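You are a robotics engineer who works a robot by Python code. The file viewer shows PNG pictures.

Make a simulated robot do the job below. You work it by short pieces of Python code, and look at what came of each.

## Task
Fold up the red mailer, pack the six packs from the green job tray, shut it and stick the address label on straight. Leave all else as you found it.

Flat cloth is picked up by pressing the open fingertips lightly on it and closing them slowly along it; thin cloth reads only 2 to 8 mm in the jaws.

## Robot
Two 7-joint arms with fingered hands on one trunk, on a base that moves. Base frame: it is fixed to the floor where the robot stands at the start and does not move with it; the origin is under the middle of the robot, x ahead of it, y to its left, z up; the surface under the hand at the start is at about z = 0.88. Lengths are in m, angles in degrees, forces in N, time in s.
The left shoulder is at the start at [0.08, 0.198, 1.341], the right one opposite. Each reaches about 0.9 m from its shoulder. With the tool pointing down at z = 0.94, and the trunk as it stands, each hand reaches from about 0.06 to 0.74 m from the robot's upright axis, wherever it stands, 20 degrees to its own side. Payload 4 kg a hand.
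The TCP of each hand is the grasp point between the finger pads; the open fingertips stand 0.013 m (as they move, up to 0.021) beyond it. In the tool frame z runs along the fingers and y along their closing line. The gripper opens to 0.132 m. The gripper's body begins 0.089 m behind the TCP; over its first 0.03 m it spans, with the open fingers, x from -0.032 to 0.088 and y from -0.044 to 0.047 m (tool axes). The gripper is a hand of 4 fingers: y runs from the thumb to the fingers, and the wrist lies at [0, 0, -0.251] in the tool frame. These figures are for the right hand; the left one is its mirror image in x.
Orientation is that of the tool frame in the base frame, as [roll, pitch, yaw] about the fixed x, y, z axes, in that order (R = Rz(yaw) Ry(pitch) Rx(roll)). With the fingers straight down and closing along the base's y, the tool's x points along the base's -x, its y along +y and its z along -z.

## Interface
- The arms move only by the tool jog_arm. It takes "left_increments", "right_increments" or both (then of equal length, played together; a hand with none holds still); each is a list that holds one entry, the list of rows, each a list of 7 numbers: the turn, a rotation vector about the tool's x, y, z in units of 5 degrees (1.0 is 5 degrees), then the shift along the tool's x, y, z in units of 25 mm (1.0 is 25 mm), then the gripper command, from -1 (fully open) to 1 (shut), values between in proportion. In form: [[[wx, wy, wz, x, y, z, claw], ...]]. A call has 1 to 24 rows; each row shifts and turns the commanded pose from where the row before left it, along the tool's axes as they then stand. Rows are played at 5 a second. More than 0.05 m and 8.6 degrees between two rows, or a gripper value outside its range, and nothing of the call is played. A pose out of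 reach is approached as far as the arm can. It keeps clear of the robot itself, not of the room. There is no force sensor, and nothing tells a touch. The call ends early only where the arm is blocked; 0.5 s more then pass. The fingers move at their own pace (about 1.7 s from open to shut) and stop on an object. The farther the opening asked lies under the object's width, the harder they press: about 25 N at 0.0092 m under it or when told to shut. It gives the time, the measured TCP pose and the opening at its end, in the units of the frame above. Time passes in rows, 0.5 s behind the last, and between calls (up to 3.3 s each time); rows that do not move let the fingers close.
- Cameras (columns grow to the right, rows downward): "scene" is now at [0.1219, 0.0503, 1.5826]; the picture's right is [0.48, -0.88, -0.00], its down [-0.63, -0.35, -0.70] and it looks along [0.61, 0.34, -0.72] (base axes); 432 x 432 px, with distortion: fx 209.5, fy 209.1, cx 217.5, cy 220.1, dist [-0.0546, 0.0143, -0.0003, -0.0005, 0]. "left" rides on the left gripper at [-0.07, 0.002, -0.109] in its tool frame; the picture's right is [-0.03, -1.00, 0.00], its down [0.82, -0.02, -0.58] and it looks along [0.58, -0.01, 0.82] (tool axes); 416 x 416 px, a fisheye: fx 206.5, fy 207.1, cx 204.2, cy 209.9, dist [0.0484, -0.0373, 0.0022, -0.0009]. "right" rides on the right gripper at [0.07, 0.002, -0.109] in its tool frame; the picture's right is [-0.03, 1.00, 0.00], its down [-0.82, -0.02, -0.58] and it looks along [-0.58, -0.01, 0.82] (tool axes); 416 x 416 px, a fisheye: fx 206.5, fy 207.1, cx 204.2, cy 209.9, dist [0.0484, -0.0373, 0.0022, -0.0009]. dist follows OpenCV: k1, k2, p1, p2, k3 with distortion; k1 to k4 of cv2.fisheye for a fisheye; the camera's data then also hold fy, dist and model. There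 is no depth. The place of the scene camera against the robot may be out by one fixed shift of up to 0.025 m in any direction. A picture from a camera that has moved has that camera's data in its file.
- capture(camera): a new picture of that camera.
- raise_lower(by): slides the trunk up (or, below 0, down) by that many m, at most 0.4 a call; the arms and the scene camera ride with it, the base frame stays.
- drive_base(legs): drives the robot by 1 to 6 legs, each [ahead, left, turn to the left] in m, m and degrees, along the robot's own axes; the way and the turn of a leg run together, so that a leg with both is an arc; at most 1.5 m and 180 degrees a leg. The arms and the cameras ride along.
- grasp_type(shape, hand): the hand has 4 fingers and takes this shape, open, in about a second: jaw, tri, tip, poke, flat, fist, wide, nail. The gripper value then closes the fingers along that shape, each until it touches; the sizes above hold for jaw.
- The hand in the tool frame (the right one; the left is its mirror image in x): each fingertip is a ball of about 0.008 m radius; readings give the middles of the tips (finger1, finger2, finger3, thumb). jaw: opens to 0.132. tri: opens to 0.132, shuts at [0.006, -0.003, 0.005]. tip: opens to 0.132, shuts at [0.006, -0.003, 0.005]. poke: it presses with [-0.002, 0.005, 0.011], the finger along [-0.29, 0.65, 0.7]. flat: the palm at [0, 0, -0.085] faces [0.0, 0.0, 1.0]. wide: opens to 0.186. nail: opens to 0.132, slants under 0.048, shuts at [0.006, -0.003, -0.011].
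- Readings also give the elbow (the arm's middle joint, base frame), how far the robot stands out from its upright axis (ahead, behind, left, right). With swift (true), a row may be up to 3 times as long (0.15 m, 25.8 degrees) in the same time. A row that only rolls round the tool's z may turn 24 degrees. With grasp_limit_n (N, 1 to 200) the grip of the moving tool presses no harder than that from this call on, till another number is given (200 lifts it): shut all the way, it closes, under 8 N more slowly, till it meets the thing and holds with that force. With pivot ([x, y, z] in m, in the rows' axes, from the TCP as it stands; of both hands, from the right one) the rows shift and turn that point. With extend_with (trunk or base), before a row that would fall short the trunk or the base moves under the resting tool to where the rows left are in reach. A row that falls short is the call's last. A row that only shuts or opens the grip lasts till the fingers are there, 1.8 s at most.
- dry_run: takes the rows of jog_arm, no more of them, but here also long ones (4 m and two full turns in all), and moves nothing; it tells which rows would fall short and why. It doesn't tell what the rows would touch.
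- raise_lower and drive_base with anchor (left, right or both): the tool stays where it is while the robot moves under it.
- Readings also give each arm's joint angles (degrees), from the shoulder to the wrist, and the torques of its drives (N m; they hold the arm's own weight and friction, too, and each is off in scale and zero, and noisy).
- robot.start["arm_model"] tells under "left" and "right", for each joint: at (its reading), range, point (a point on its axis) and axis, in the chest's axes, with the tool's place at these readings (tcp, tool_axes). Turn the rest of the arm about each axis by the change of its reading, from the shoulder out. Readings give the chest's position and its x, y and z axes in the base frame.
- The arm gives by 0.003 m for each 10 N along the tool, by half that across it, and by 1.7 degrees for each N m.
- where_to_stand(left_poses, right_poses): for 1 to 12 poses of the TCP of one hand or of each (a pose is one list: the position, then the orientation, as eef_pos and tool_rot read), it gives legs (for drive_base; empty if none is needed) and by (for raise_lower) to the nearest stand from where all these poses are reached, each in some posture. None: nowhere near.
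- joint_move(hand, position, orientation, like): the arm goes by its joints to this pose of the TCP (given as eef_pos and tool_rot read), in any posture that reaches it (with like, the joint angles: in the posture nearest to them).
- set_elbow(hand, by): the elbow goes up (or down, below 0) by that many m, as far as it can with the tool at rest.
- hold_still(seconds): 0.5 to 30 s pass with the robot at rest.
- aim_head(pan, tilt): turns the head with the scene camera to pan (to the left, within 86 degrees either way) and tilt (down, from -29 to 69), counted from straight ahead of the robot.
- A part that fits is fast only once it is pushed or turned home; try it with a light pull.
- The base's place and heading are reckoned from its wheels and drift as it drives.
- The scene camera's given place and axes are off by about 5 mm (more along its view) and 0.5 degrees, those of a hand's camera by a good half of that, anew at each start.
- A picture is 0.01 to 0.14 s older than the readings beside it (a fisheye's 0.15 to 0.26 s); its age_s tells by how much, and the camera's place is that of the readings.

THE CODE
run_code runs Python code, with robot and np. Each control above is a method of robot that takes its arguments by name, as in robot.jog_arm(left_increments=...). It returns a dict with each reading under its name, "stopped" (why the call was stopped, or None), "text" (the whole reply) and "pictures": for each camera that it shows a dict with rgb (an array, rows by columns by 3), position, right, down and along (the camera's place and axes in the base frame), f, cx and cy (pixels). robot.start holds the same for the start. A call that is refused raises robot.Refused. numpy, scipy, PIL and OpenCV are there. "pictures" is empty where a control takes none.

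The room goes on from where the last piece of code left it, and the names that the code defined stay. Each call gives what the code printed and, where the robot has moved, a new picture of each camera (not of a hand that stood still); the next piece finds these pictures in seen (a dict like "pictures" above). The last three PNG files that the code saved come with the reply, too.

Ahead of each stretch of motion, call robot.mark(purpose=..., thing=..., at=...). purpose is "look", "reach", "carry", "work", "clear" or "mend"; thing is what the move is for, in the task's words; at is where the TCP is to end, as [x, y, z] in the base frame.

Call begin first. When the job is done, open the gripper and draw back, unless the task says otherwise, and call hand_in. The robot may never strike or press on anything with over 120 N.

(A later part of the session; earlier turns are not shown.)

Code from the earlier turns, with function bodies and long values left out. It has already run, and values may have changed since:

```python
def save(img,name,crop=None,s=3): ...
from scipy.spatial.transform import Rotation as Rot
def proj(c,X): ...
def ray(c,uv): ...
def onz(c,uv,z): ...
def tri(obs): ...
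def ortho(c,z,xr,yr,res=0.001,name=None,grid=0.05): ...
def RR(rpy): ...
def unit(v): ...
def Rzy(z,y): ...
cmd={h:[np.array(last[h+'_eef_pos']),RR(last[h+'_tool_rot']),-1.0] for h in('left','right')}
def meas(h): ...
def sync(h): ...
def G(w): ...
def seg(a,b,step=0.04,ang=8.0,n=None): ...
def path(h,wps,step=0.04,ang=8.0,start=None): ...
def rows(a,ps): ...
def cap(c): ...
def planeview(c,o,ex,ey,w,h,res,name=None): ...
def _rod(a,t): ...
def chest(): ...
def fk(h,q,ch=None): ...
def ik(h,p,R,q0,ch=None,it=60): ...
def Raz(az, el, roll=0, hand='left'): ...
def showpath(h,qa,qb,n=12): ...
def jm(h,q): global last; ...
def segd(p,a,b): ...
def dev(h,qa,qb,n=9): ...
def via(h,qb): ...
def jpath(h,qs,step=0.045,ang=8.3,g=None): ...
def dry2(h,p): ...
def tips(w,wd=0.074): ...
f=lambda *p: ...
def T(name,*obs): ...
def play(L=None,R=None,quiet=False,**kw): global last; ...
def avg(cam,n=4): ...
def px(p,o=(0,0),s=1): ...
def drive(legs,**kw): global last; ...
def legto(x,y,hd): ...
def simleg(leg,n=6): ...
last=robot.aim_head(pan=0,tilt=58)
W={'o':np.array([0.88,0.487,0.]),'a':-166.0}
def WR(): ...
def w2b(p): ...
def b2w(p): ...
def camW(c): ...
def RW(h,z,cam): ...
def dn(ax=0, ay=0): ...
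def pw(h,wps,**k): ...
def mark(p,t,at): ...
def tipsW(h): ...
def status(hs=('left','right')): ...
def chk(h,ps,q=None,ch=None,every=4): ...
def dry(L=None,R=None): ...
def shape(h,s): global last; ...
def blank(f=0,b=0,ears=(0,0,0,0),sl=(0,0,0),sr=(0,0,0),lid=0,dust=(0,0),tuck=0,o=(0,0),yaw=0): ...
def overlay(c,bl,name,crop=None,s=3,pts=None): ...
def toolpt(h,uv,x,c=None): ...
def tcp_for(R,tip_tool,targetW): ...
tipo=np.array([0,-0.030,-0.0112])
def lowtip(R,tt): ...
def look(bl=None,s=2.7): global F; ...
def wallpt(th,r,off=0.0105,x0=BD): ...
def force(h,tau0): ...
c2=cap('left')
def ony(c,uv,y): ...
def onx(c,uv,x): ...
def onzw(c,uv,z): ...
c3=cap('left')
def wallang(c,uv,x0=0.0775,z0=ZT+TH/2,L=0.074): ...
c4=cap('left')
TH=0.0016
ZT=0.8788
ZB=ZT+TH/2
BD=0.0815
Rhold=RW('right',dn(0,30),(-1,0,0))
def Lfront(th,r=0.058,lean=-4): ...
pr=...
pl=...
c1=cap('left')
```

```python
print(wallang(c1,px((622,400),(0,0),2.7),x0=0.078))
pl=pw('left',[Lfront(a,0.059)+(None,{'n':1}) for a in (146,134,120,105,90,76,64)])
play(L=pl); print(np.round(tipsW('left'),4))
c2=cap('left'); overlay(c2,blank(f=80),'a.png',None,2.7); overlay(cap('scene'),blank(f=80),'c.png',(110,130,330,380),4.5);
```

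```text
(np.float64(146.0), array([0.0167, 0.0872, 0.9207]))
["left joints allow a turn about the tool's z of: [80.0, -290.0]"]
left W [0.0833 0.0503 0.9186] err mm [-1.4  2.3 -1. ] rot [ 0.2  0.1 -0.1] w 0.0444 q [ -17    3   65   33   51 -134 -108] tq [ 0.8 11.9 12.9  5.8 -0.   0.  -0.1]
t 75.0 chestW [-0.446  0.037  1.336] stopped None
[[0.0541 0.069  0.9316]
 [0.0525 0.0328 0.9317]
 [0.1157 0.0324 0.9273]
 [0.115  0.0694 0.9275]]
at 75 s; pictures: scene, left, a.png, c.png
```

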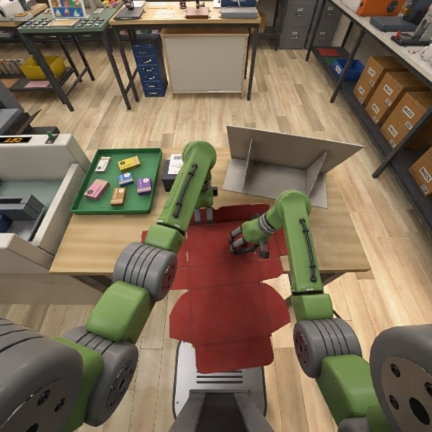

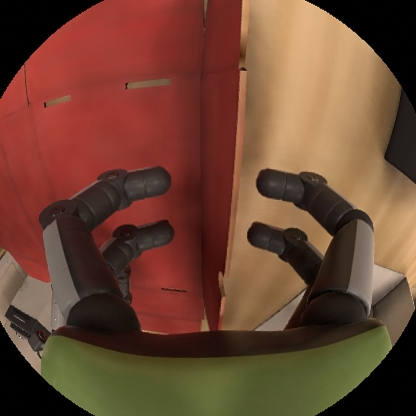

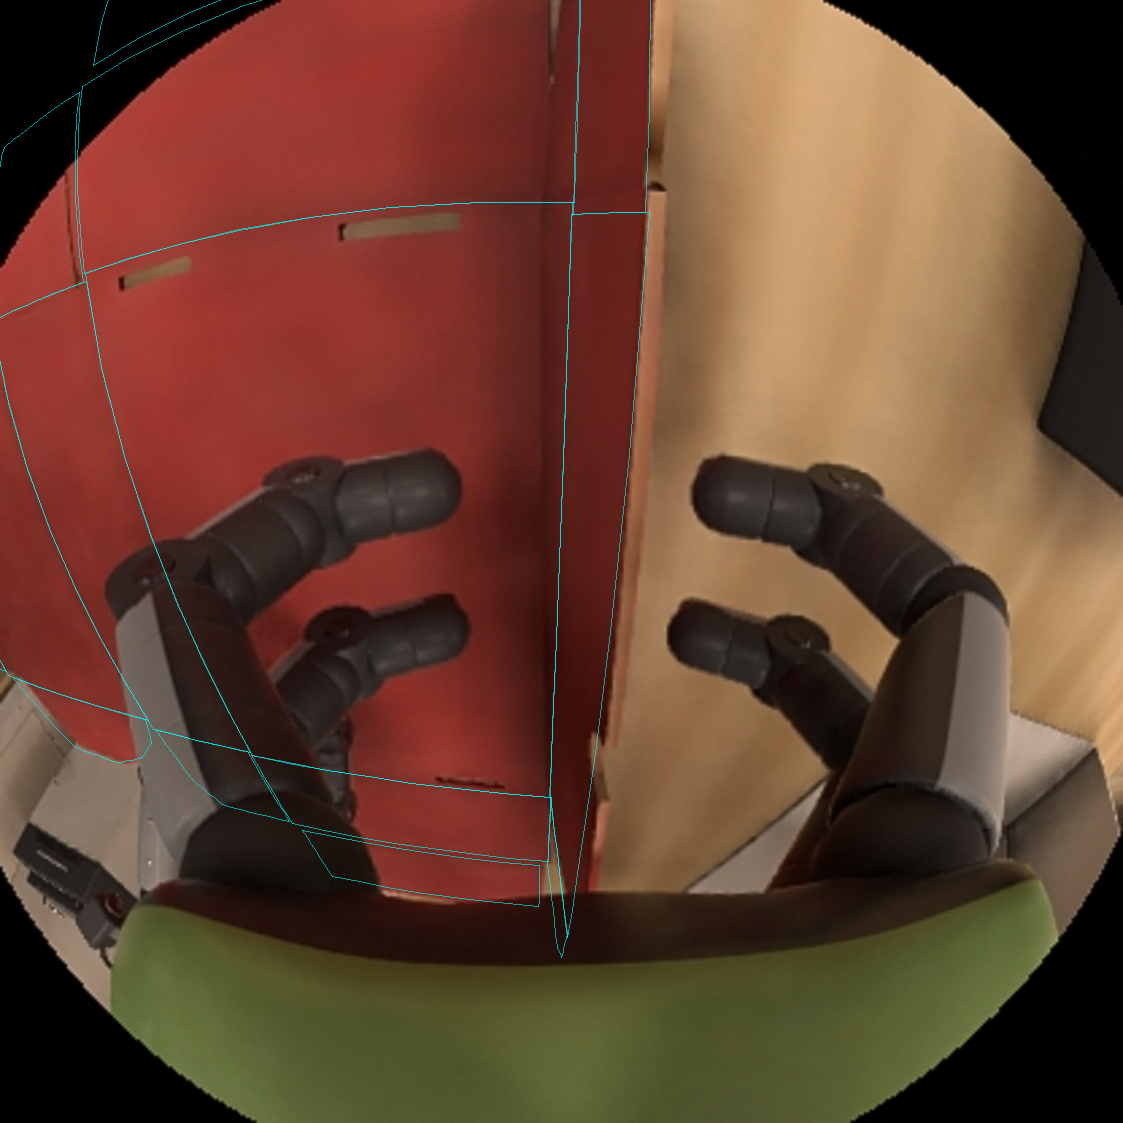

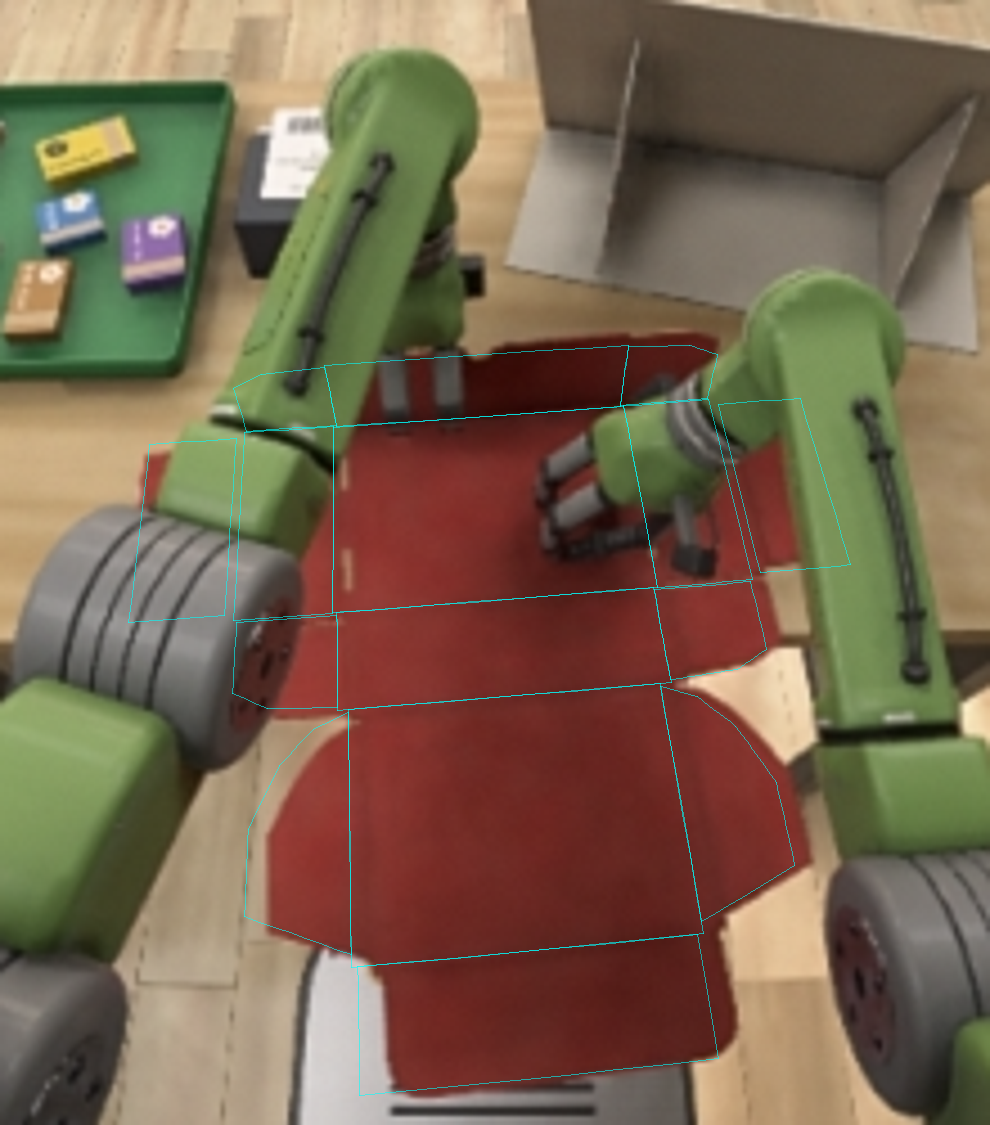

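```python
print(wallang(c2,px((644,400),(0,0),2.7),x0=0.078))
W['o']=w2b([-0.002,0.0,0]); W['a']+=0.4
def b0w(p): return b2w(np.array(p,float))
OBS={'card':b2w(np.array([[0.465,0.445,0.878],[0.465,0.885,0.878],[0.625,0.885,1.15],[0.625,0.445,1.15]])),
     'rib1':b2w(np.array([[0.465,0.535,0.88],[0.65,0.535,0.88],[0.57,0.535,1.06]])),'rib2':b2w(np.array([[0.465,0.795,0.88],[0.65,0.795,0.88],[0.57,0.795,1.06]]))}
OBSB={k:w2b(v) for k,v in OBS.items()}
# table frame (u,v from the drifted odometry), boxes as (centre, half sizes)
Ta=-167.1; TR=Rot.from_euler('z',Ta,degrees=True); To=np.array([0.88,0.487,0.])
def b2t(p): return TR.inv().apply(np.asarray(p,float)-To)
def t2b(p): return TR.apply(np.asarray(p,float))+To
BOX={'table':((-0.131,0.50),(-0.49,0.57),(0.85,0.8788)),'disp':((0.208,0.325),(0.095,0.22),(0.87,0.955)),'tray':((0.10,0.47),(0.262,0.575),(0.87,0.915))}
def fingerpts(w,shp='jaw'):
    t=np.clip(w/0.132,0,1.4)
    if shp=='nail': J=[(0.025,-0.092,.012),(0.05+0.3*w,-0.052,.0115),(0.03+w/2,-0.021,.0105),(0.008+w/2,-0.011,.0085)]
    else: J=[(0.025,-0.092,.012),(0.037+0.022*t,-0.048,.0115),(0.021+0.049*t,-0.017,.0105),(0.008+0.066*t,0.005,.0085)]
    J=np.array(J); out=[]
    for k,(a,b) in enumerate(zip(J[:-1],J[1:])):
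        for s in(0,0.33,0.66): out.append(np.r_[a+(b-a)*s,k])
    out.append(np.r_[J[-1],3]); return out
def spheres(h,w,q=None,ch=None,shp='jaw'):
    s=1 if h=='right' else -1; wd=(1-w[2])/2*0.132; S=[];N=[]
    for y,z,r,k in fingerpts(wd,shp):
        for x in(-.018,.018):
            for sy in(1,-1): S.append([x,sy*y,z,r]); N.append(['prox','mid','dist','tip'][int(k)])
    for z in(-0.11,-0.135):
        for y in(-0.017,0.017): S.append([0,y,z,0.032]); N.append('body')
    for z in(-0.165,-0.195,-0.225): S.append([0,0,z,0.04]); N.append('neck')
    S+= [[0.072*s,0,-0.112,0.02],[0.05*s,0,-0.125,0.012],[0,0,-0.255,0.052]]; N+=['cam','cam','wrist']
    S=np.array(S); S[:,:3]=w[0]+w[1].apply(S[:,:3])
    if q is not None:
        P_=fk(h,q,ch)[2]; A_=[np.r_[P_[5]+(P_[4]-P_[5])*t,0.042] for t in np.linspace(0.15,1,7)]+[np.r_[(P_[4]+P_[3])/2,0.052],np.r_[P_[3],0.065]]
        S=np.r_[S,np.array(A_)]; N+=['forearm']*8+['elbow']
    return S,np.array(N)
def polyd(Pp,poly):
    n=unit(np.cross(poly[1]-poly[0],poly[-1]-poly[0])); d=(Pp-poly[0])@n; ins=np.ones(len(Pp),bool); best=np.full(len(Pp),9.)
    for a,b in zip(poly,np.roll(poly,-1,0)):
        e=b-a; ins&=(np.cross(e,Pp-a)@n>=0); t=np.clip((Pp-a)@e/(e@e),0,1); best=np.minimum(best,np.linalg.norm(Pp-a-t[:,None]*e,axis=1))
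    return np.where(ins,np.abs(d),best)
def clear(h,w,bl=None,q=None,ch=None,shp='jaw',thr=0.012,other=None,skip=()):
    S,N=spheres(h,w,q,ch,shp); out=[]; Pw=b2w(S[:,:3]); Pt=b2t(S[:,:3]); D_={}
    for k,v in (bl or {}).items(): D_[k]=polyd(Pw,v)-S[:,3]
    for k,v in OBSB.items(): D_[k]=polyd(S[:,:3],v)-S[:,3]
    for k,b in BOX.items():
        b=np.array(b); D_[k]=np.linalg.norm(np.maximum(0,np.maximum(b[:,0]-Pt,Pt-b[:,1])),axis=1)-S[:,3]
    if other is not None: D_['OTHER']=(np.linalg.norm(S[:,None,:3]-other[None,:,:3],axis=2)-other[None,:,3]).min(1)-S[:,3]
    for k,d in D_.items():
        if k in skip: continue
        i=np.argmin(d)
        if d[i]<thr: out.append('%s-%s %d'%(N[i],k,round(d[i]*1000)))
    return out
def sim(h,ps,bls=None,ch=None,q=None,shp='jaw',every=3,others=None,thr=0.012,skip=()):
    q=np.array(last[h+'_joint angles']) if q is None else q; Q=[]
    for i,w in enumerate(ps):
        q,e,a=ik(h,w[0],w[1],q,ch); Q.append(q)
        bl=bls[min(i,len(bls)-1)] if isinstance(bls,list) else bls
        o=others[min(i,len(others)-1)] if others is not None else None
        c=clear(h,w,bl,q,ch,shp,thr,o,skip)
        P2=fk(h,q,ch); cc,CC=ch or chest(); p2=CC.T@(P2[2][2]-cc); col=p2[0]<-0.005 and abs(p2[1])<0.175
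        if i%every==0 or i==len(ps)-1 or e>0.002 or a>1 or c or col: print(h[0],i,np.round(b2w(w[0]),3),np.round(q).astype(int),('SHORT %.3f %.1f'%(e,a) if e>0.002 or a>1 else ''),'COLUMN' if col else '',' | '.join(c))
    return Q
def chest_at(ahead=0,left=0,up=0,turn=0):
    c,C=chest(); return c+C@np.array([ahead,left,up]),Rot.from_euler('z',turn,degrees=True).as_matrix()@C
def Lback(th,r=0.133,y=0.103,g=1):
    t=np.radians(th); d=np.array([-np.cos(t),0,np.sin(t)]); return (np.array([-BD,y,ZB])+r*d,RW('left',(0,-1,0),d),g)
ch=chest_at(-0.12); 
st=[cmd['left'][0]+chest()[1]@np.array([-0.12,0,0.07]),cmd['left'][1],G(0.04)]
q0=ik('left',st[0],st[1],last['left_joint angles'],ch)[0]
p0,R0b,_=Lback(0)
pl=pw('left',[((-0.13,0.2,0.98),RW('left',dn(0,-50),(-1,0.3,0)),G(0.04)),(p0+[0,0.11,0],R0b,None),(p0,None,None)],start=st)
Q=sim('left',pl,blank(f=76),ch,q0)
ths=np.arange(0,150,8); pl2=[[w2b(Lback(t)[0]),Lback(t)[1],1] for t in ths]
Q=sim('left',pl2,[blank(f=76,b=t) for t in ths],ch,Q[-1],skip=('lid','dustL'))
```

```text
(np.float64(76.3), array([0.0956, 0.0938, 0.9511]))
l 0 [-0.041  0.07   0.989] [ -13    3   80   24   65 -146  -95]   
l 3 [-0.065  0.106  0.986] [  -3   -7   91   19   76 -144  -85]   
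l 6 [-0.089  0.141  0.984] [   9  -18   95   24   90 -146  -72]   
l 9 [-0.114  0.176  0.982] [  21  -29   95   32  103 -148  -59]   
l 11 [-0.13  0.2   0.98] [  30  -36   95   37  109 -147  -53]  COLUMN 
l 12 [-0.144  0.202  0.963] [  33  -35   93   32  114 -149  -55]   
l 15 [-0.186  0.209  0.913] [  42  -25   82   10  131 -160  -57]   
l 17 [-0.215  0.213  0.88 ] [  46  -16   68    2  137 -164  -60] SHORT 0.010 3.8  
l 18 [-0.215  0.176  0.88 ] [  42  -19   68    2  139 -163  -61]   
l 20 [-0.215  0.103  0.88 ] [  29  -30   66   21  132 -142  -70]   body-dustL 8
l 0 [-0.215  0.103  0.88 ] [  29  -30   66   21  132 -142  -70]   
l 2 [-0.209  0.103  0.916] [  29  -37   78   18  134 -143  -50]  COLUMN 
l 3 [-0.203  0.103  0.934] [  29  -39   83   17  134 -143  -41]  COLUMN 
l 4 [-0.194  0.103  0.95 ] [  28  -39   87   15  135 -142  -31]  COLUMN 
l 5 [-0.183  0.103  0.965] [  27  -39   91   13  135 -141  -23]  COLUMN 
l 6 [-0.17   0.103  0.978] [  26  -37   93   10  135 -140  -14]  COLUMN 
l 7 [-0.156  0.103  0.99 ] [  25  -35   94    7  135 -139   -5]  COLUMN 
l 9 [-0.123  0.103  1.006] [  24  -26   93    2  134 -136   11]   
l 12 [-0.068  0.103  1.012] [  21  -10   79    2  134 -133   35]   
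l 15 [-0.015  0.103  0.995] [  19   10   57    2  132 -130   55]   
l 18 [0.026 0.103 0.958] [  18   37   20    3  128 -126   68]
at 75 s; pictures: none, as the robot has not moved
```

```python
Rh2=RW('right',dn(0,30),(-1,0,0))
for a,l,u in((-0.17,0,-0.10),(-0.17,0.05,-0.10),(-0.15,0.08,-0.08)):
    print('---',a,l,u)
    ch=chest_at(a,l,u)
    st=[cmd['left'][0]+chest()[1]@np.array([a,l,0.07]),cmd['left'][1],G(0.04)]
    q0=ik('left',st[0],st[1],last['left_joint angles'],ch)[0]
    pl=pw('left',[((-0.15,0.21,0.98),RW('left',dn(0,-50),(-1,0.3,0)),G(0.04)),(p0+[0,0.11,0],R0b,None),(p0,None,None)],start=st)
    Q=sim('left',pl,blank(f=76),ch,q0,every=6,thr=0.005)
    Q=sim('left',pl2,[blank(f=76,b=t) for t in ths],ch,Q[-1],skip=('lid','dustL'),every=6)
    qR=np.array(last['right_joint angles'],float)
    for t in np.linspace(0.2,1,5): qR,e,aa=ik('right',cmd['right'][0],cmd['right'][1],qR,chest_at(a*t,l*t,u*t))
    print('R',np.round(qR),e,[ (t,clear('right',cmd['right'],blank(f=76,b=t),qR,ch,thr=0.03,skip=('base','table','outerR'))) for t in(40,50,60)])
```

```text
--- -0.17 0 -0.1
l 0 [-0.088  0.075  0.989] [ -13   13   94    5   76 -159  -84]   
l 2 [-0.099  0.1    0.987] [  -6   10   95    6   90 -164  -70] SHORT 0.007 0.4  
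l 3 [-0.105  0.112  0.986] [  -2    8   95    7   95 -164  -65] SHORT 0.012 0.7  
l 4 [-0.11   0.124  0.986] [   1    6   95    9  100 -164  -60] SHORT 0.017 0.9  
l 5 [-0.116  0.137  0.985] [   5    0   95   15  105 -164  -55] SHORT 0.021 1.8  
l 6 [-0.122  0.149  0.984] [   9   -6   95   23  110 -164  -49] SHORT 0.020 3.2  
l 7 [-0.127  0.161  0.983] [  13  -12   95   29  115 -164  -44] SHORT 0.019 4.0  
l 8 [-0.133  0.173  0.982] [  17  -16   95   33  119 -164  -38] SHORT 0.016 4.2  
l 9 [-0.139  0.186  0.982] [  21  -20   95   37  123 -164  -33] SHORT 0.014 4.0  
l 10 [-0.144  0.198  0.981] [  25  -23   95   40  127 -164  -29] SHORT 0.011 3.4  
l 11 [-0.15  0.21  0.98] [  28  -26   95   42  130 -164  -24] SHORT 0.008 2.7  
l 12 [-0.161  0.211  0.963] [  31  -28   95   37  134 -164  -26] SHORT 0.006 1.8  
l 13 [-0.172  0.211  0.947] [  34  -28   95   30  138 -164  -30] SHORT 0.004 1.3  
l 14 [-0.182  0.212  0.93 ] [  36  -28   95   22  141 -164  -34] SHORT 0.004 1.1  
l 15 [-0.193  0.212  0.913] [  38  -26   95   11  143 -164  -39] SHORT 0.005 1.1  
l 16 [-0.204  0.213  0.896] [  40  -25   94    2  145 -164  -43] SHORT 0.005 2.1  
l 17 [-0.215  0.213  0.88 ] [  41  -25   89    2  148 -164  -44] SHORT 0.010 4.1  
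l 18 [-0.215  0.176  0.88 ] [  36  -26   88    2  149 -163  -45]   
l 20 [-0.215  0.103  0.88 ] [  25  -37   86   20  136 -139  -58]  COLUMN 
l 0 [-0.215  0.103  0.88 ] [  25  -37   86   20  136 -139  -58]  COLUMN 
l 1 [-0.213  0.103  0.898] [  25  -39   91   19  137 -139  -48]  COLUMN 
l 2 [-0.209  0.103  0.916] [  25  -41   95   19  138 -139  -39]  COLUMN 
l 3 [-0.203  0.103  0.934] [  24  -41   95   23  139 -139  -27]  COLUMN 
l 4 [-0.194  0.103  0.95 ] [  24  -40   95   25  140 -139  -16]  COLUMN 
l 5 [-0.183  0.103  0.965] [  23  -38   95   26  140 -138   -6]  COLUMN 
l 6 [-0.17   0.103  0.978] [  23  -36   95   25  140 -137    4]  COLUMN 
l 12 [-0.068  0.103  1.012] [  19   -3   83    4  136 -130   48]   
l 18 [0.026 0.103 0.958] [  17   39   32    2  131 -126   81]   
R [  -3.   16.   58.   32.   79. -132.  -36.] 2.8519937919402645e-05 [(40, ['dist-back 21', 'forearm-lid 9', 'elbow-tuck -7', 'forearm-dustR -3']), (50, ['dist-back 21', 'forearm-lid 10', 'forearm-tuck 14', 'forearm-dustR -19']), (60, ['dist-back 21', 'cam-lid 12', 'forearm-tuck 20', 'forearm-dustR -30'])]
--- -0.17 0.05 -0.1
l 0 [-0.084  0.121  0.989] [ -14   13   94    5   76 -159  -83]   
l 2 [-0.096  0.137  0.987] [  -8    9   95    7   90 -164  -68] SHORT 0.004 0.2  
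l 3 [-0.102  0.145  0.986] [  -4    7   95    9   95 -164  -63] SHORT 0.009 0.4  
l 4 [-0.108  0.153  0.986] [  -1    3   95   13  100 -164  -57] SHORT 0.013 0.8  
l 5 [-0.114  0.161  0.985] [   2   -2   95   19  106 -164  -51] SHORT 0.015 1.7  
l 6 [-0.12   0.17   0.984] [   5   -8   95   26  111 -164  -45] SHORT 0.014 2.5  
l 7 [-0.126  0.178  0.983] [   9  -13   95   32  115 -164  -39] SHORT 0.011 2.7  
l 8 [-0.132  0.186  0.982] [  12  -17   95   37  119 -164  -33] SHORT 0.008 2.3  
l 9 [-0.138  0.194  0.982] [  15  -21   95   41  123 -164  -28] SHORT 0.005 1.5  
l 12 [-0.161  0.211  0.963] [  25  -31   91   48  130 -158  -25]   
l 18 [-0.215  0.176  0.88 ] [  29  -34   73   36  145 -149  -44]   
l 19 [-0.215  0.14   0.88 ] [  23  -36   71   42  138 -137  -52]  COLUMN 
l 20 [-0.215  0.103  0.88 ] [  17  -38   70   45  132 -126  -58]  COLUMN 
l 0 [-0.215  0.103  0.88 ] [  17  -38   70   45  132 -126  -58]  COLUMN 
l 1 [-0.213  0.103  0.898] [  17  -41   74   46  133 -126  -48]  COLUMN 
l 2 [-0.209  0.103  0.916] [  16  -42   78   46  133 -126  -38]  COLUMN 
l 3 [-0.203  0.103  0.934] [  16  -43   81   45  133 -126  -28]  COLUMN 
l 4 [-0.194  0.103  0.95 ] [  16  -43   84   44  133 -125  -19]  COLUMN 
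l 5 [-0.183  0.103  0.965] [  16  -41   86   42  133 -125   -9]  COLUMN 
l 6 [-0.17   0.103  0.978] [  15  -39   88   39  133 -124    0]  COLUMN 
l 7 [-0.156  0.103  0.99 ] [  15  -36   89   36  133 -124    8]  COLUMN 
l 8 [-0.14   0.103  0.999] [  14  -31   89   32  133 -123   17]  COLUMN 
l 12 [-0.068  0.103  1.012] [  13   -8   82   15  131 -121   45]   
l 18 [0.026 0.103 0.958] [  12   32   40    2  128 -118   78]   
R [   3.   16.   59.   31.   83. -136.  -38.] 3.106503162987956e-05 [(40, ['dist-back 21', 'forearm-lid -8', 'elbow-tuck -32', 'forearm-dustR -4']), (50, ['dist-back 21', 'forearm-lid -9', 'forearm-tuck -5', 'forearm-dustR -26']), (60, ['dist-back 21', 'forearm-lid -2', 'forearm-tuck 5', 'forearm-dustR -30'])]
--- -0.15 0.08 -0.08
l 0 [-0.063  0.147  0.989] [ -14   10   92    9   74 -156  -85]   
l 3 [-0.087  0.164  0.986] [  -6    1   95   16   95 -164  -61] SHORT 0.002 0.1  
l 4 [-0.095  0.17   0.986] [  -3   -4   95   21  100 -164  -55] SHORT 0.006 0.6  
l 5 [-0.102  0.175  0.985] [   0   -9   95   26  105 -164  -49] SHORT 0.007 1.1  
l 6 [-0.11   0.181  0.984] [   3  -14   95   32  110 -164  -43] SHORT 0.006 1.2  
l 7 [-0.118  0.187  0.983] [   6  -18   95   37  114 -164  -38] SHORT 0.003 0.9  
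l 10 [-0.142  0.204  0.981] [  15  -33   94   52  118 -155  -29]  COLUMN 
l 11 [-0.15  0.21  0.98] [  18  -38   94   57  117 -151  -29]  COLUMN 
l 12 [-0.161  0.211  0.963] [  22  -40   90   56  121 -149  -33]  COLUMN 
l 13 [-0.172  0.211  0.947] [  25  -41   87   54  126 -148  -36]  COLUMN 
l 14 [-0.182  0.212  0.93 ] [  27  -41   84   51  130 -148  -39]  COLUMN 
l 15 [-0.193  0.212  0.913] [  29  -40   80   47  135 -149  -41]  COLUMN 
l 16 [-0.204  0.213  0.896] [  31  -39   77   41  141 -152  -43]  COLUMN 
l 17 [-0.215  0.213  0.88 ] [  32  -36   73   34  148 -156  -44]  COLUMN 
l 18 [-0.215  0.176  0.88 ] [  26  -39   70   42  139 -142  -52]  COLUMN 
l 19 [-0.215  0.14   0.88 ] [  19  -40   68   47  133 -130  -59]  COLUMN 
l 20 [-0.215  0.103  0.88 ] [  12  -41   67   49  129 -119  -65]  COLUMN 
l 0 [-0.215  0.103  0.88 ] [  12  -41   67   49  129 -119  -65]  COLUMN 
l 1 [-0.213  0.103  0.898] [  12  -44   71   50  129 -119  -55]  COLUMN 
l 2 [-0.209  0.103  0.916] [  12  -46   75   50  129 -119  -45]  COLUMN 
l 3 [-0.203  0.103  0.934] [  12  -47   78   50  129 -119  -35]  COLUMN 
l 4 [-0.194  0.103  0.95 ] [  11  -47   81   49  129 -118  -25]  COLUMN 
l 5 [-0.183  0.103  0.965] [  11  -46   83   47  129 -118  -15]  COLUMN 
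l 6 [-0.17   0.103  0.978] [  11  -44   86   45  129 -118   -6]  COLUMN 
l 12 [-0.068  0.103  1.012] [  10  -16   83   20  128 -116   42]   
l 18 [0.026 0.103 0.958] [   9   23   47    2  127 -114   75]   
R [   6.   10.   61.   34.   84. -138.  -40.] 2.252001937934472e-05 [(40, ['dist-back 21', 'forearm-lid -13', 'elbow-tuck -44', 'forearm-dustR -6']), (50, ['dist-back 21', 'forearm-lid -21', 'forearm-tuck -17', 'forearm-dustR -30']), (60, ['dist-back 21', 'forearm-lid -12', 'forearm-tuck -6', 'forearm-dustR -28'])]
at 75 s; pictures: none, as the robot has not moved
```

```python
def colmargin(h,q):
    a=np.radians(q[0]); L=0.168*np.sin(np.radians(-q[1]))  # how far joint 3 lies behind the shoulder
    x=0.081-(L+0.05)*np.cos(a); y=0.197-(L+0.05)*np.sin(a)
    yy=np.clip(0.11,y-0.06*np.cos(a),y+0.06*np.cos(a)); xx=x+(y-yy)*np.tan(a)
    return max(xx+0.0635,yy-0.11) 
print(colmargin('left',[22,-44.1]),colmargin('left',[37.5,-39.1]),colmargin('right',[-5,-49]),colmargin('right',[7.8,-37.7]))
def sim(h,ps,bls=None,ch=None,q=None,shp='jaw',every=3,others=None,thr=0.012,skip=()):
    q=np.array(last[h+'_joint angles']) if q is None else q; Q=[]
    for i,w in enumerate(ps):
        q,e,a=ik(h,w[0],w[1],q,ch); Q.append(q)
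        bl=bls[min(i,len(bls)-1)] if isinstance(bls,list) else bls
        o=others[min(i,len(others)-1)] if others is not None else None
        c=clear(h,w,bl,q,ch,shp,thr,o,skip); cm=colmargin(h,q); col=cm<0.015
        if i%every==0 or i==len(ps)-1 or e>0.002 or a>1 or c or col: print(h[0],i,np.round(b2w(w[0]),3),np.round(q).astype(int),('SHORT %.3f %.1f'%(e,a) if e>0.002 or a>1 else ''),'COLUMN %.3f'%cm if col else '',' | '.join(c))
    return Q
for a,l,u in((-0.13,0,-0.03),):
    ch=chest_at(a,l,u)
    st=[cmd['left'][0]+chest()[1]@np.array([a,l,0.07]),cmd['left'][1],G(0.04)]
    q0=ik('left',st[0],st[1],last['left_joint angles'],ch)[0]
    pl=pw('left',[((-0.13,0.19,0.96),RW('left',dn(8,-40),(-1,0.3,0)),G(0.045)),(p0+[0,0.102,0.003],RW('left',dn(0,-75),(-1,0,0)),None),(p0+[0,0.05,0],R0b,None),(p0,None,None)],start=st)
    Q=sim('left',pl,blank(f=76),ch,q0,every=3,thr=0.005)
    Q=sim('left',pl2,[blank(f=76,b=t) for t in ths],ch,Q[-1],skip=('lid','dustL'),every=3)
    qR=np.array(last['right_joint angles'],float)
    for t in np.linspace(0.2,1,5): qR,e,aa=ik('right',cmd['right'][0],cmd['right'][1],qR,chest_at(a*t,l*t,u*t))
    print('R',np.round(qR),e,[ (t,clear('right',cmd['right'],blank(f=76,b=t),qR,ch,thr=0.03,skip=('base','table','outerR'))) for t in(40,50,60)])
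```

```text
0.0 0.014682318401924258 0.042636687287757144 0.0068264022405950114
l 0 [-0.05   0.071  0.987] [ -13    3   85   21   67 -149  -91]   
l 3 [-0.074  0.107  0.979] [  -3  -11   95   24   76 -145  -80]   
l 6 [-0.098  0.142  0.971] [   8  -26   95   39   87 -145  -65]   
l 9 [-0.122  0.178  0.963] [  20  -40   95   51   93 -139  -58]  COLUMN 0.009 
l 10 [-0.13  0.19  0.96] [  24  -44   95   54   94 -137  -56]  COLUMN 0.000 
l 11 [-0.147  0.193  0.945] [  29  -44   94   49  101 -139  -57]  COLUMN 0.001 
l 12 [-0.164  0.196  0.929] [  33  -44   93   42  108 -143  -58]  COLUMN 0.003 
l 13 [-0.181  0.199  0.914] [  37  -41   92   34  115 -148  -57]  COLUMN 0.008 
l 15 [-0.215  0.205  0.883] [  43  -33   87   13  129 -160  -55]   
l 18 [-0.215  0.128  0.88 ] [  33  -31   76   13  136 -149  -63]   
l 19 [-0.215  0.103  0.88 ] [  28  -34   76   18  133 -142  -67]   
l 0 [-0.215  0.103  0.88 ] [  28  -34   76   18  133 -142  -67]   
l 2 [-0.209  0.103  0.916] [  28  -40   87   15  135 -142  -48]  COLUMN 0.011 
l 3 [-0.203  0.103  0.934] [  28  -42   92   13  135 -142  -39]  COLUMN 0.008 
l 4 [-0.194  0.103  0.95 ] [  27  -42   95   12  136 -142  -29]  COLUMN 0.007 
l 5 [-0.183  0.103  0.965] [  26  -41   95   15  137 -141  -18]  COLUMN 0.008 
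l 6 [-0.17   0.103  0.978] [  25  -40   95   16  137 -140   -8]  COLUMN 0.012 
l 9 [-0.123  0.103  1.006] [  23  -28   94    8  136 -136   17]   
l 12 [-0.068  0.103  1.012] [  21  -10   83    2  135 -133   39]   
l 15 [-0.015  0.103  0.995] [  19    9   62    2  133 -130   59]   
l 18 [0.026 0.103 0.958] [  18   33   30    2  130 -127   73]   
R [  -3.    4.   56.   41.   75. -125.  -42.] 9.533771566101083e-06 [(40, ['dist-back 21', 'forearm-lid 22', 'elbow-tuck -5', 'forearm-dustR 12']), (50, ['dist-back 21', 'forearm-lid 12', 'forearm-tuck 12', 'forearm-dustR -7']), (60, ['dist-back 21', 'cam-lid 12', 'forearm-tuck 18', 'forearm-dustR -21'])]
at 75 s; pictures: none, as the robot has not moved
```

```python
def chest_W(x,y,turn,z):
    return np.r_[w2b([x,y,0])[:2],z],Rot.from_euler('z',W['a']+turn,degrees=True).as_matrix()
print(b2w(chest()[0]),last['robot x, y, heading'],W['a'])
for x,y,t,z in((-0.56,0.0,10,1.31),(-0.55,0.0,15,1.30)):
    print('---',x,y,t,z); ch=chest_W(x,y,t,z)
    st=[w2b((-0.06,0.1,0.99)),cmd['left'][1],G(0.04)]
    q0=ik('left',st[0],st[1],last['left_joint angles'],ch)[0]
    pl=pw('left',[((-0.11,0.19,0.95),RW('left',dn(0,-40),(-1,0.3,0)),G(0.045)),(p0+[0,0.102,0.003],RW('left',dn(0,-75),(-1,0,0)),None),(p0+[0,0.05,0],R0b,None),(p0,None,None)],start=st)
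    Q=sim('left',pl,blank(f=76),ch,q0,every=4,thr=0.005)
    Q=sim('left',pl2,[blank(f=76,b=t) for t in ths],ch,Q[-1],skip=('lid','dustL'),every=3)
    qR,e,aa=ik('right',cmd['right'][0],cmd['right'][1],last['right_joint angles'],ch)
    print('R',np.round(qR),e,[ (t,clear('right',cmd['right'],blank(f=76,b=t),qR,ch,thr=0.03,skip=('base','table','outerR'))) for t in(30,40,50,60)])
```

```text
[-0.44414758  0.04054553  1.3361    ] [1.3338, 0.6039, -166.8] -161.29999999999998
--- -0.56 0.0 10 1.31
l 0 [-0.065  0.108  0.986] [ -20    6   82   21   67 -151 -100]   
l 4 [-0.083  0.141  0.972] [  -8    1   89   12   77 -145  -85]   
l 8 [-0.101  0.174  0.957] [   4   -9   95   10   85 -137  -73]   
l 12 [-0.152  0.196  0.923] [  17  -18   93    8  102 -139  -67]   
l 16 [-0.214  0.179  0.881] [  26  -13   72    2  133 -159  -58]   
l 19 [-0.215  0.103  0.88 ] [  16  -19   66   13  136 -147  -63]   
l 0 [-0.215  0.103  0.88 ] [  16  -19   66   13  136 -147  -63]   
l 3 [-0.203  0.103  0.934] [  15  -25   83    6  138 -147  -35]   
l 6 [-0.17   0.103  0.978] [  13  -22   89    2  139 -145   -7]   
l 9 [-0.123  0.103  1.006] [  10  -11   82    2  139 -141   20]   
l 12 [-0.068  0.103  1.012] [   8    6   66    2  137 -137   42]   
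l 15 [-0.015  0.103  0.995] [   6   29   39    2  133 -133   58]   
l 18 [0.026 0.103 0.958] [   5   53   -9   25  131 -130   79] SHORT 0.018 0.9  
R [   9.  -15.   66.   53.   75. -127.  -37.] 2.732730531058395e-06 [(30, ['dist-back 21', 'elbow-tuck 17']), (40, ['dist-back 21', 'forearm-lid 27', 'elbow-tuck 12', 'forearm-dustR 5']), (50, ['dist-back 21', 'forearm-lid 24', 'forearm-tuck 28', 'forearm-dustR -12']), (60, ['dist-back 21', 'cam-lid 12', 'forearm-dustR -25'])]
--- -0.55 0.0 15 1.3
l 0 [-0.065  0.108  0.986] [ -25    9   81   19   68 -151  -99]   
l 4 [-0.083  0.141  0.972] [ -14    4   88   10   78 -145  -84]   
l 8 [-0.101  0.174  0.957] [  -2   -6   95    7   85 -137  -72]   
l 12 [-0.152  0.196  0.923] [  12  -17   93    7  102 -139  -66]   
l 16 [-0.214  0.179  0.881] [  20  -13   74    2  134 -158  -57]   
l 19 [-0.215  0.103  0.88 ] [  10  -20   68   12  136 -146  -63]   
l 0 [-0.215  0.103  0.88 ] [  10  -20   68   12  136 -146  -63]   
l 3 [-0.203  0.103  0.934] [   9  -25   85    5  138 -146  -34]   
l 6 [-0.17   0.103  0.978] [   7  -21   89    2  139 -144   -6]   
l 9 [-0.123  0.103  1.006] [   5   -9   82    2  139 -140   20]   
l 12 [-0.068  0.103  1.012] [   3    8   66    2  137 -136   42]   
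l 15 [-0.015  0.103  0.995] [   1   31   38    2  133 -133   59]   
l 18 [0.026 0.103 0.958] [   0   53   -9   26  131 -130   80] SHORT 0.018 0.8  
R [  15.  -22.   71.   58.   78. -130.  -34.] 1.2588591251589572e-05 [(30, ['dist-back 21', 'elbow-tuck 5', 'forearm-dustR 24']), (40, ['dist-back 21', 'forearm-lid 18', 'elbow-tuck 6', 'forearm-dustR -2']), (50, ['dist-back 21', 'forearm-lid 19', 'forearm-tuck 23', 'forearm-dustR -18']), (60, ['dist-back 21', 'cam-lid 12', 'forearm-tuck 27', 'forearm-dustR -30'])]
at 75 s; pictures: none, as the robot has not moved
```

```python
def stand(x,y,turn,anchor=None):
    global last
    p=w2b([x,y,0]); leg=legto(p[0],p[1],W['a']+turn)
    kw={'anchor':anchor} if anchor else {}
    old={h:meas(h) for h in cmd}
    last=robot.drive_base(legs=[leg],**kw)
    for h in cmd:
        if anchor not in(h,'both'): sync(h)
    print(np.round(leg,3),last['text'].split('\n')[-1]); status()
mark('reach','lid of the red mailer',p0)
p=b2w(cmd['left'][0])
pl=pw('left',[(p+[-0.002,0,0.05],None,None,{'step':0.025}),((0.04,0.10,0.99),RW('left',dn(0,-15),(-0.5,1,0)),None)])
play(L=pl)
shape('left','jaw')
stand(-0.535,-0.005,7,'right')
```

```text
["left joints allow a turn about the tool's z of: [110.0, -250.0]"]
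left W [0.0395 0.0997 0.9893] err mm [-0.5 -0.3 -0.7] rot [ 0.1 -0.4  0.3] w 0.0444 q [  -4  -27   95   43   67 -137  -86] tq [ 0.3  7.6 12.3  6.   0.4  0.1  0. ]
t 77.0 chestW [-0.445  0.042  1.335] stopped None
[-0.088 -0.047 12.5  ] head pan, tilt: [0.1, 58.0]
left W [-0.0711  0.1565  0.9882] err mm [0. 0. 0.] rot [0. 0. 0.] w 0.1308 q [  -4  -27   95   43   68 -137  -86] tq [ 0.8  8.1 12.5  5.4  0.3  0.2 -0.1]
right W [-0.0341 -0.0489  0.896 ] err mm [ 0.2 -1.2  4.5] rot [ 0.4 -0.3  0.5] w 0.0 q [   5  -20   65   57   73 -123  -39] tq [-0.5  4.5  8.1  2.7 -0.5 -0.2 -0. ]
t 80.6 chestW [-0.53  -0.007  1.335] stopped None
at 81 s; pictures: scene, left
```

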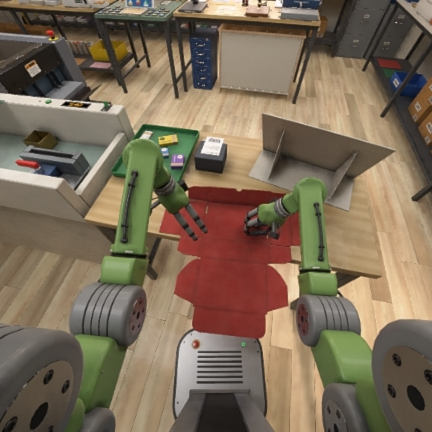

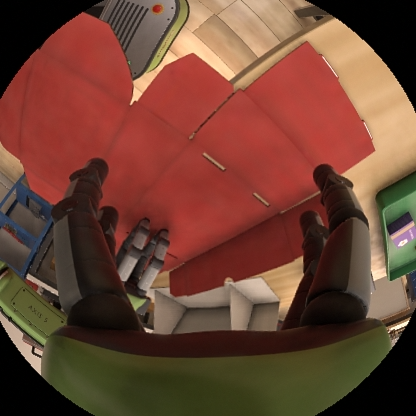

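```python
F={c:avg(c,2) for c in('scene','left','right')}
ortho(camW(F['left']),ZT+TH,(-0.42,0.15),(-0.15,0.35),0.0005,'a.png');
ortho(camW(F['right']),ZT+TH,(-0.25,0.15),(-0.25,0.35),0.0005,'b.png');
ortho(camW(F['scene']),ZT+TH,(-0.42,0.25),(-0.36,0.36),0.0006,'c.png');
```

```text
at 81 s; pictures: a.png, b.png, c.png
```

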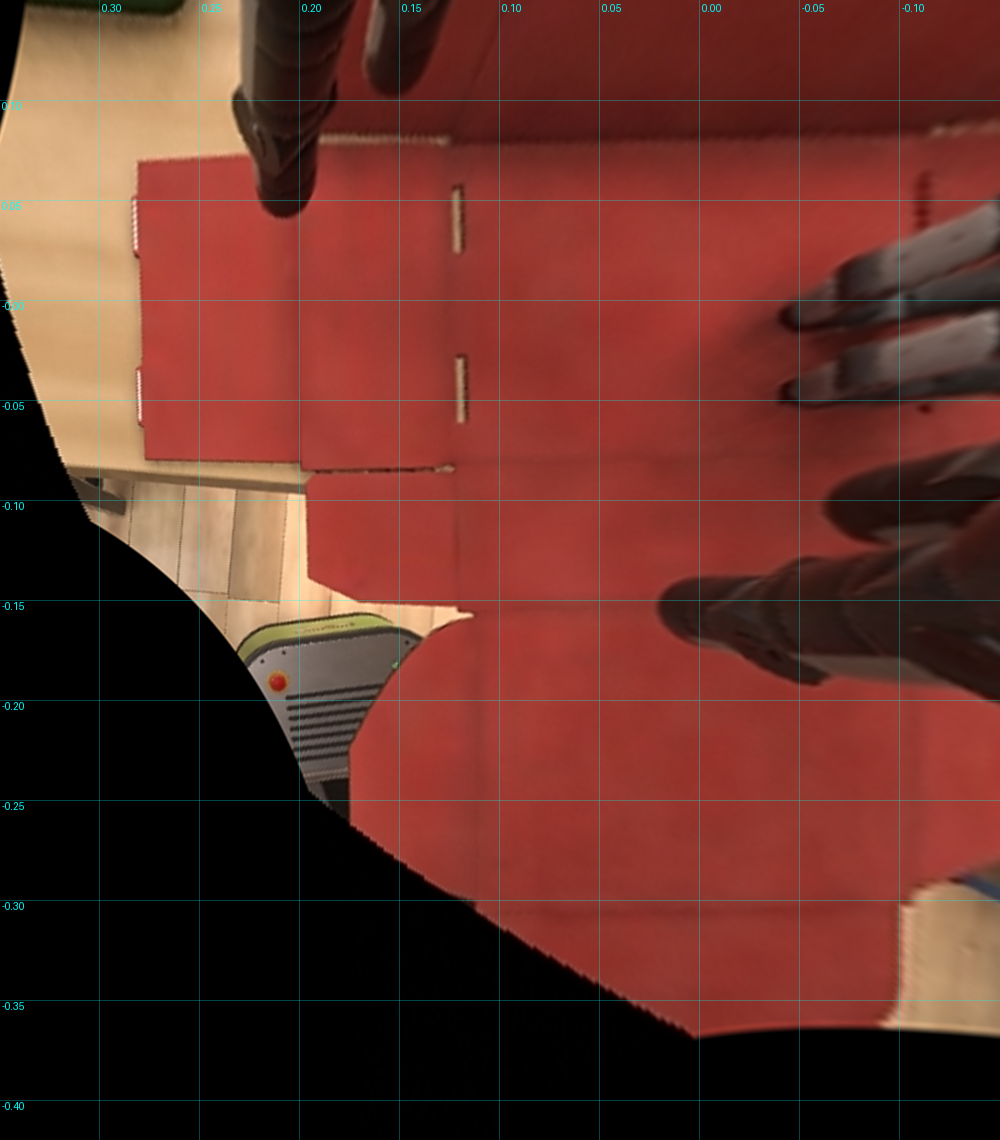

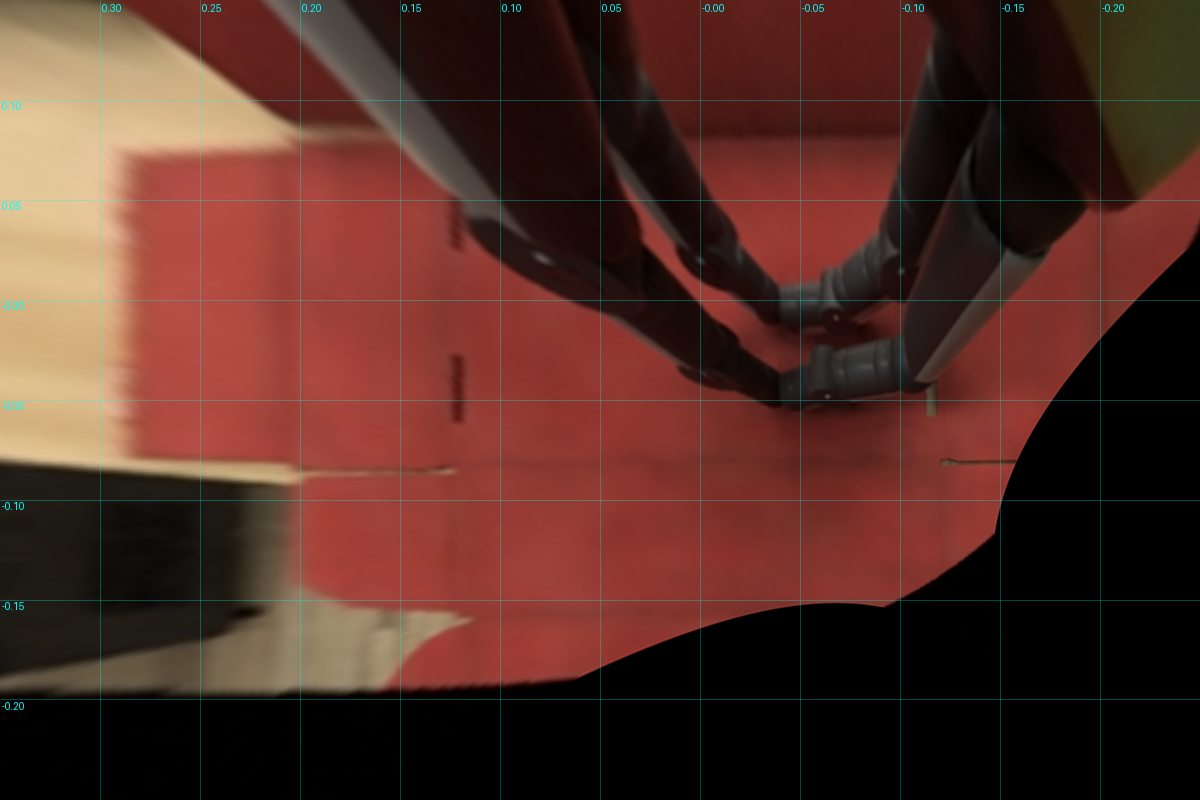

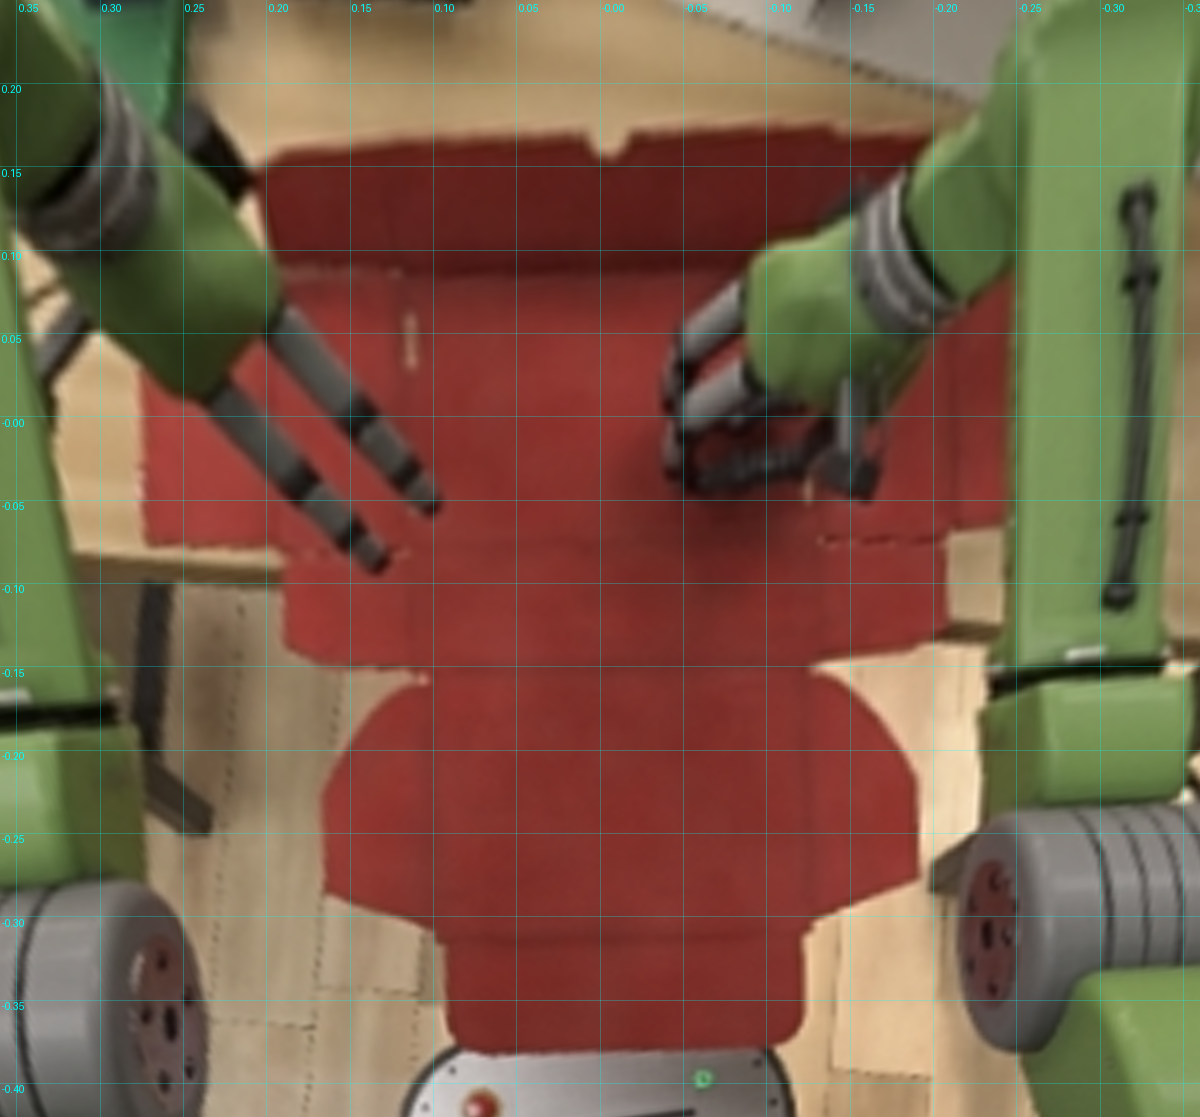

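```python
W['o']=w2b([0,0.003,0]); W['a']+=0.9
def Lback(th,r=0.135,y=0.101,g=1,dz=0):
    t=np.radians(th); d=np.array([-np.cos(t),0,np.sin(t)]); return (np.array([-BD,y,ZB+dz])+r*d,RW('left',(0,-1,0),d),g)
p0,R0b,_=Lback(-2.2)
pl=pw('left',[((-0.13,0.195,0.95),RW('left',dn(0,-42),(-1,0.2,0)),G(0.06)),(p0+[0,0.104,0.003],RW('left',dn(0,-75),(-1,0,0)),G(0.045)),(p0+[0,0.055,0],R0b,None),(p0,None,None,{'step':0.02})])
sim('left',pl,blank(f=76),every=4,thr=0.005); dry(L=pl)
mark('reach','lid of the red mailer',p0)
if play(L=pl):
    save(cap('left')['rgb'],'a.png',None,2.5)
```

```text
l 0 [-0.077  0.16   0.983] [  -1  -27   95   41   72 -138  -82]   
l 4 [-0.112  0.183  0.961] [  12  -30   95   36   89 -142  -65]   
l 8 [-0.165  0.199  0.921] [  26  -31   91   23  107 -147  -62]   
l 12 [-0.216  0.181  0.876] [  35  -17   71    2  132 -164  -61]   
l 13 [-0.216  0.156  0.874] [  32  -15   65    2  138 -164  -63] SHORT 0.003 1.2  
l 16 [-0.216  0.101  0.874] [  24  -23   65   14  135 -152  -68]   body-dustL 3
left left hand would fall short: row 14 (row 14: joint 4, 6 at its end (1 is at the shoulder); short by 0.023 m and 8.0 degrees; another posture of the arm reaches the last pose; with extend_with the robot looks for a place from which the rows are in reach)
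['left hand out of reach, approached as far as the arm can: row 14 (row 14: joint 4, 6 at its end (1 is at the shoulder); short by 0.024 m and 8.0 degrees)', "left joints allow a turn about the tool's z of: [110.0, -230.0]"]
left W [-0.2177  0.1788  0.877 ] err mm [-1.3 77.8  2.6] rot [7.8 1.  0.5] w 0.045 q [  35  -19   75    1  132 -163  -62] tq [ 1.2  6.1 10.7  3.3  0.8  0.4  0. ]
t 84.6 chestW [-5.290e-01 -1.000e-03  1.332e+00] stopped None
at 85 s; pictures: scene, left, a.png
```

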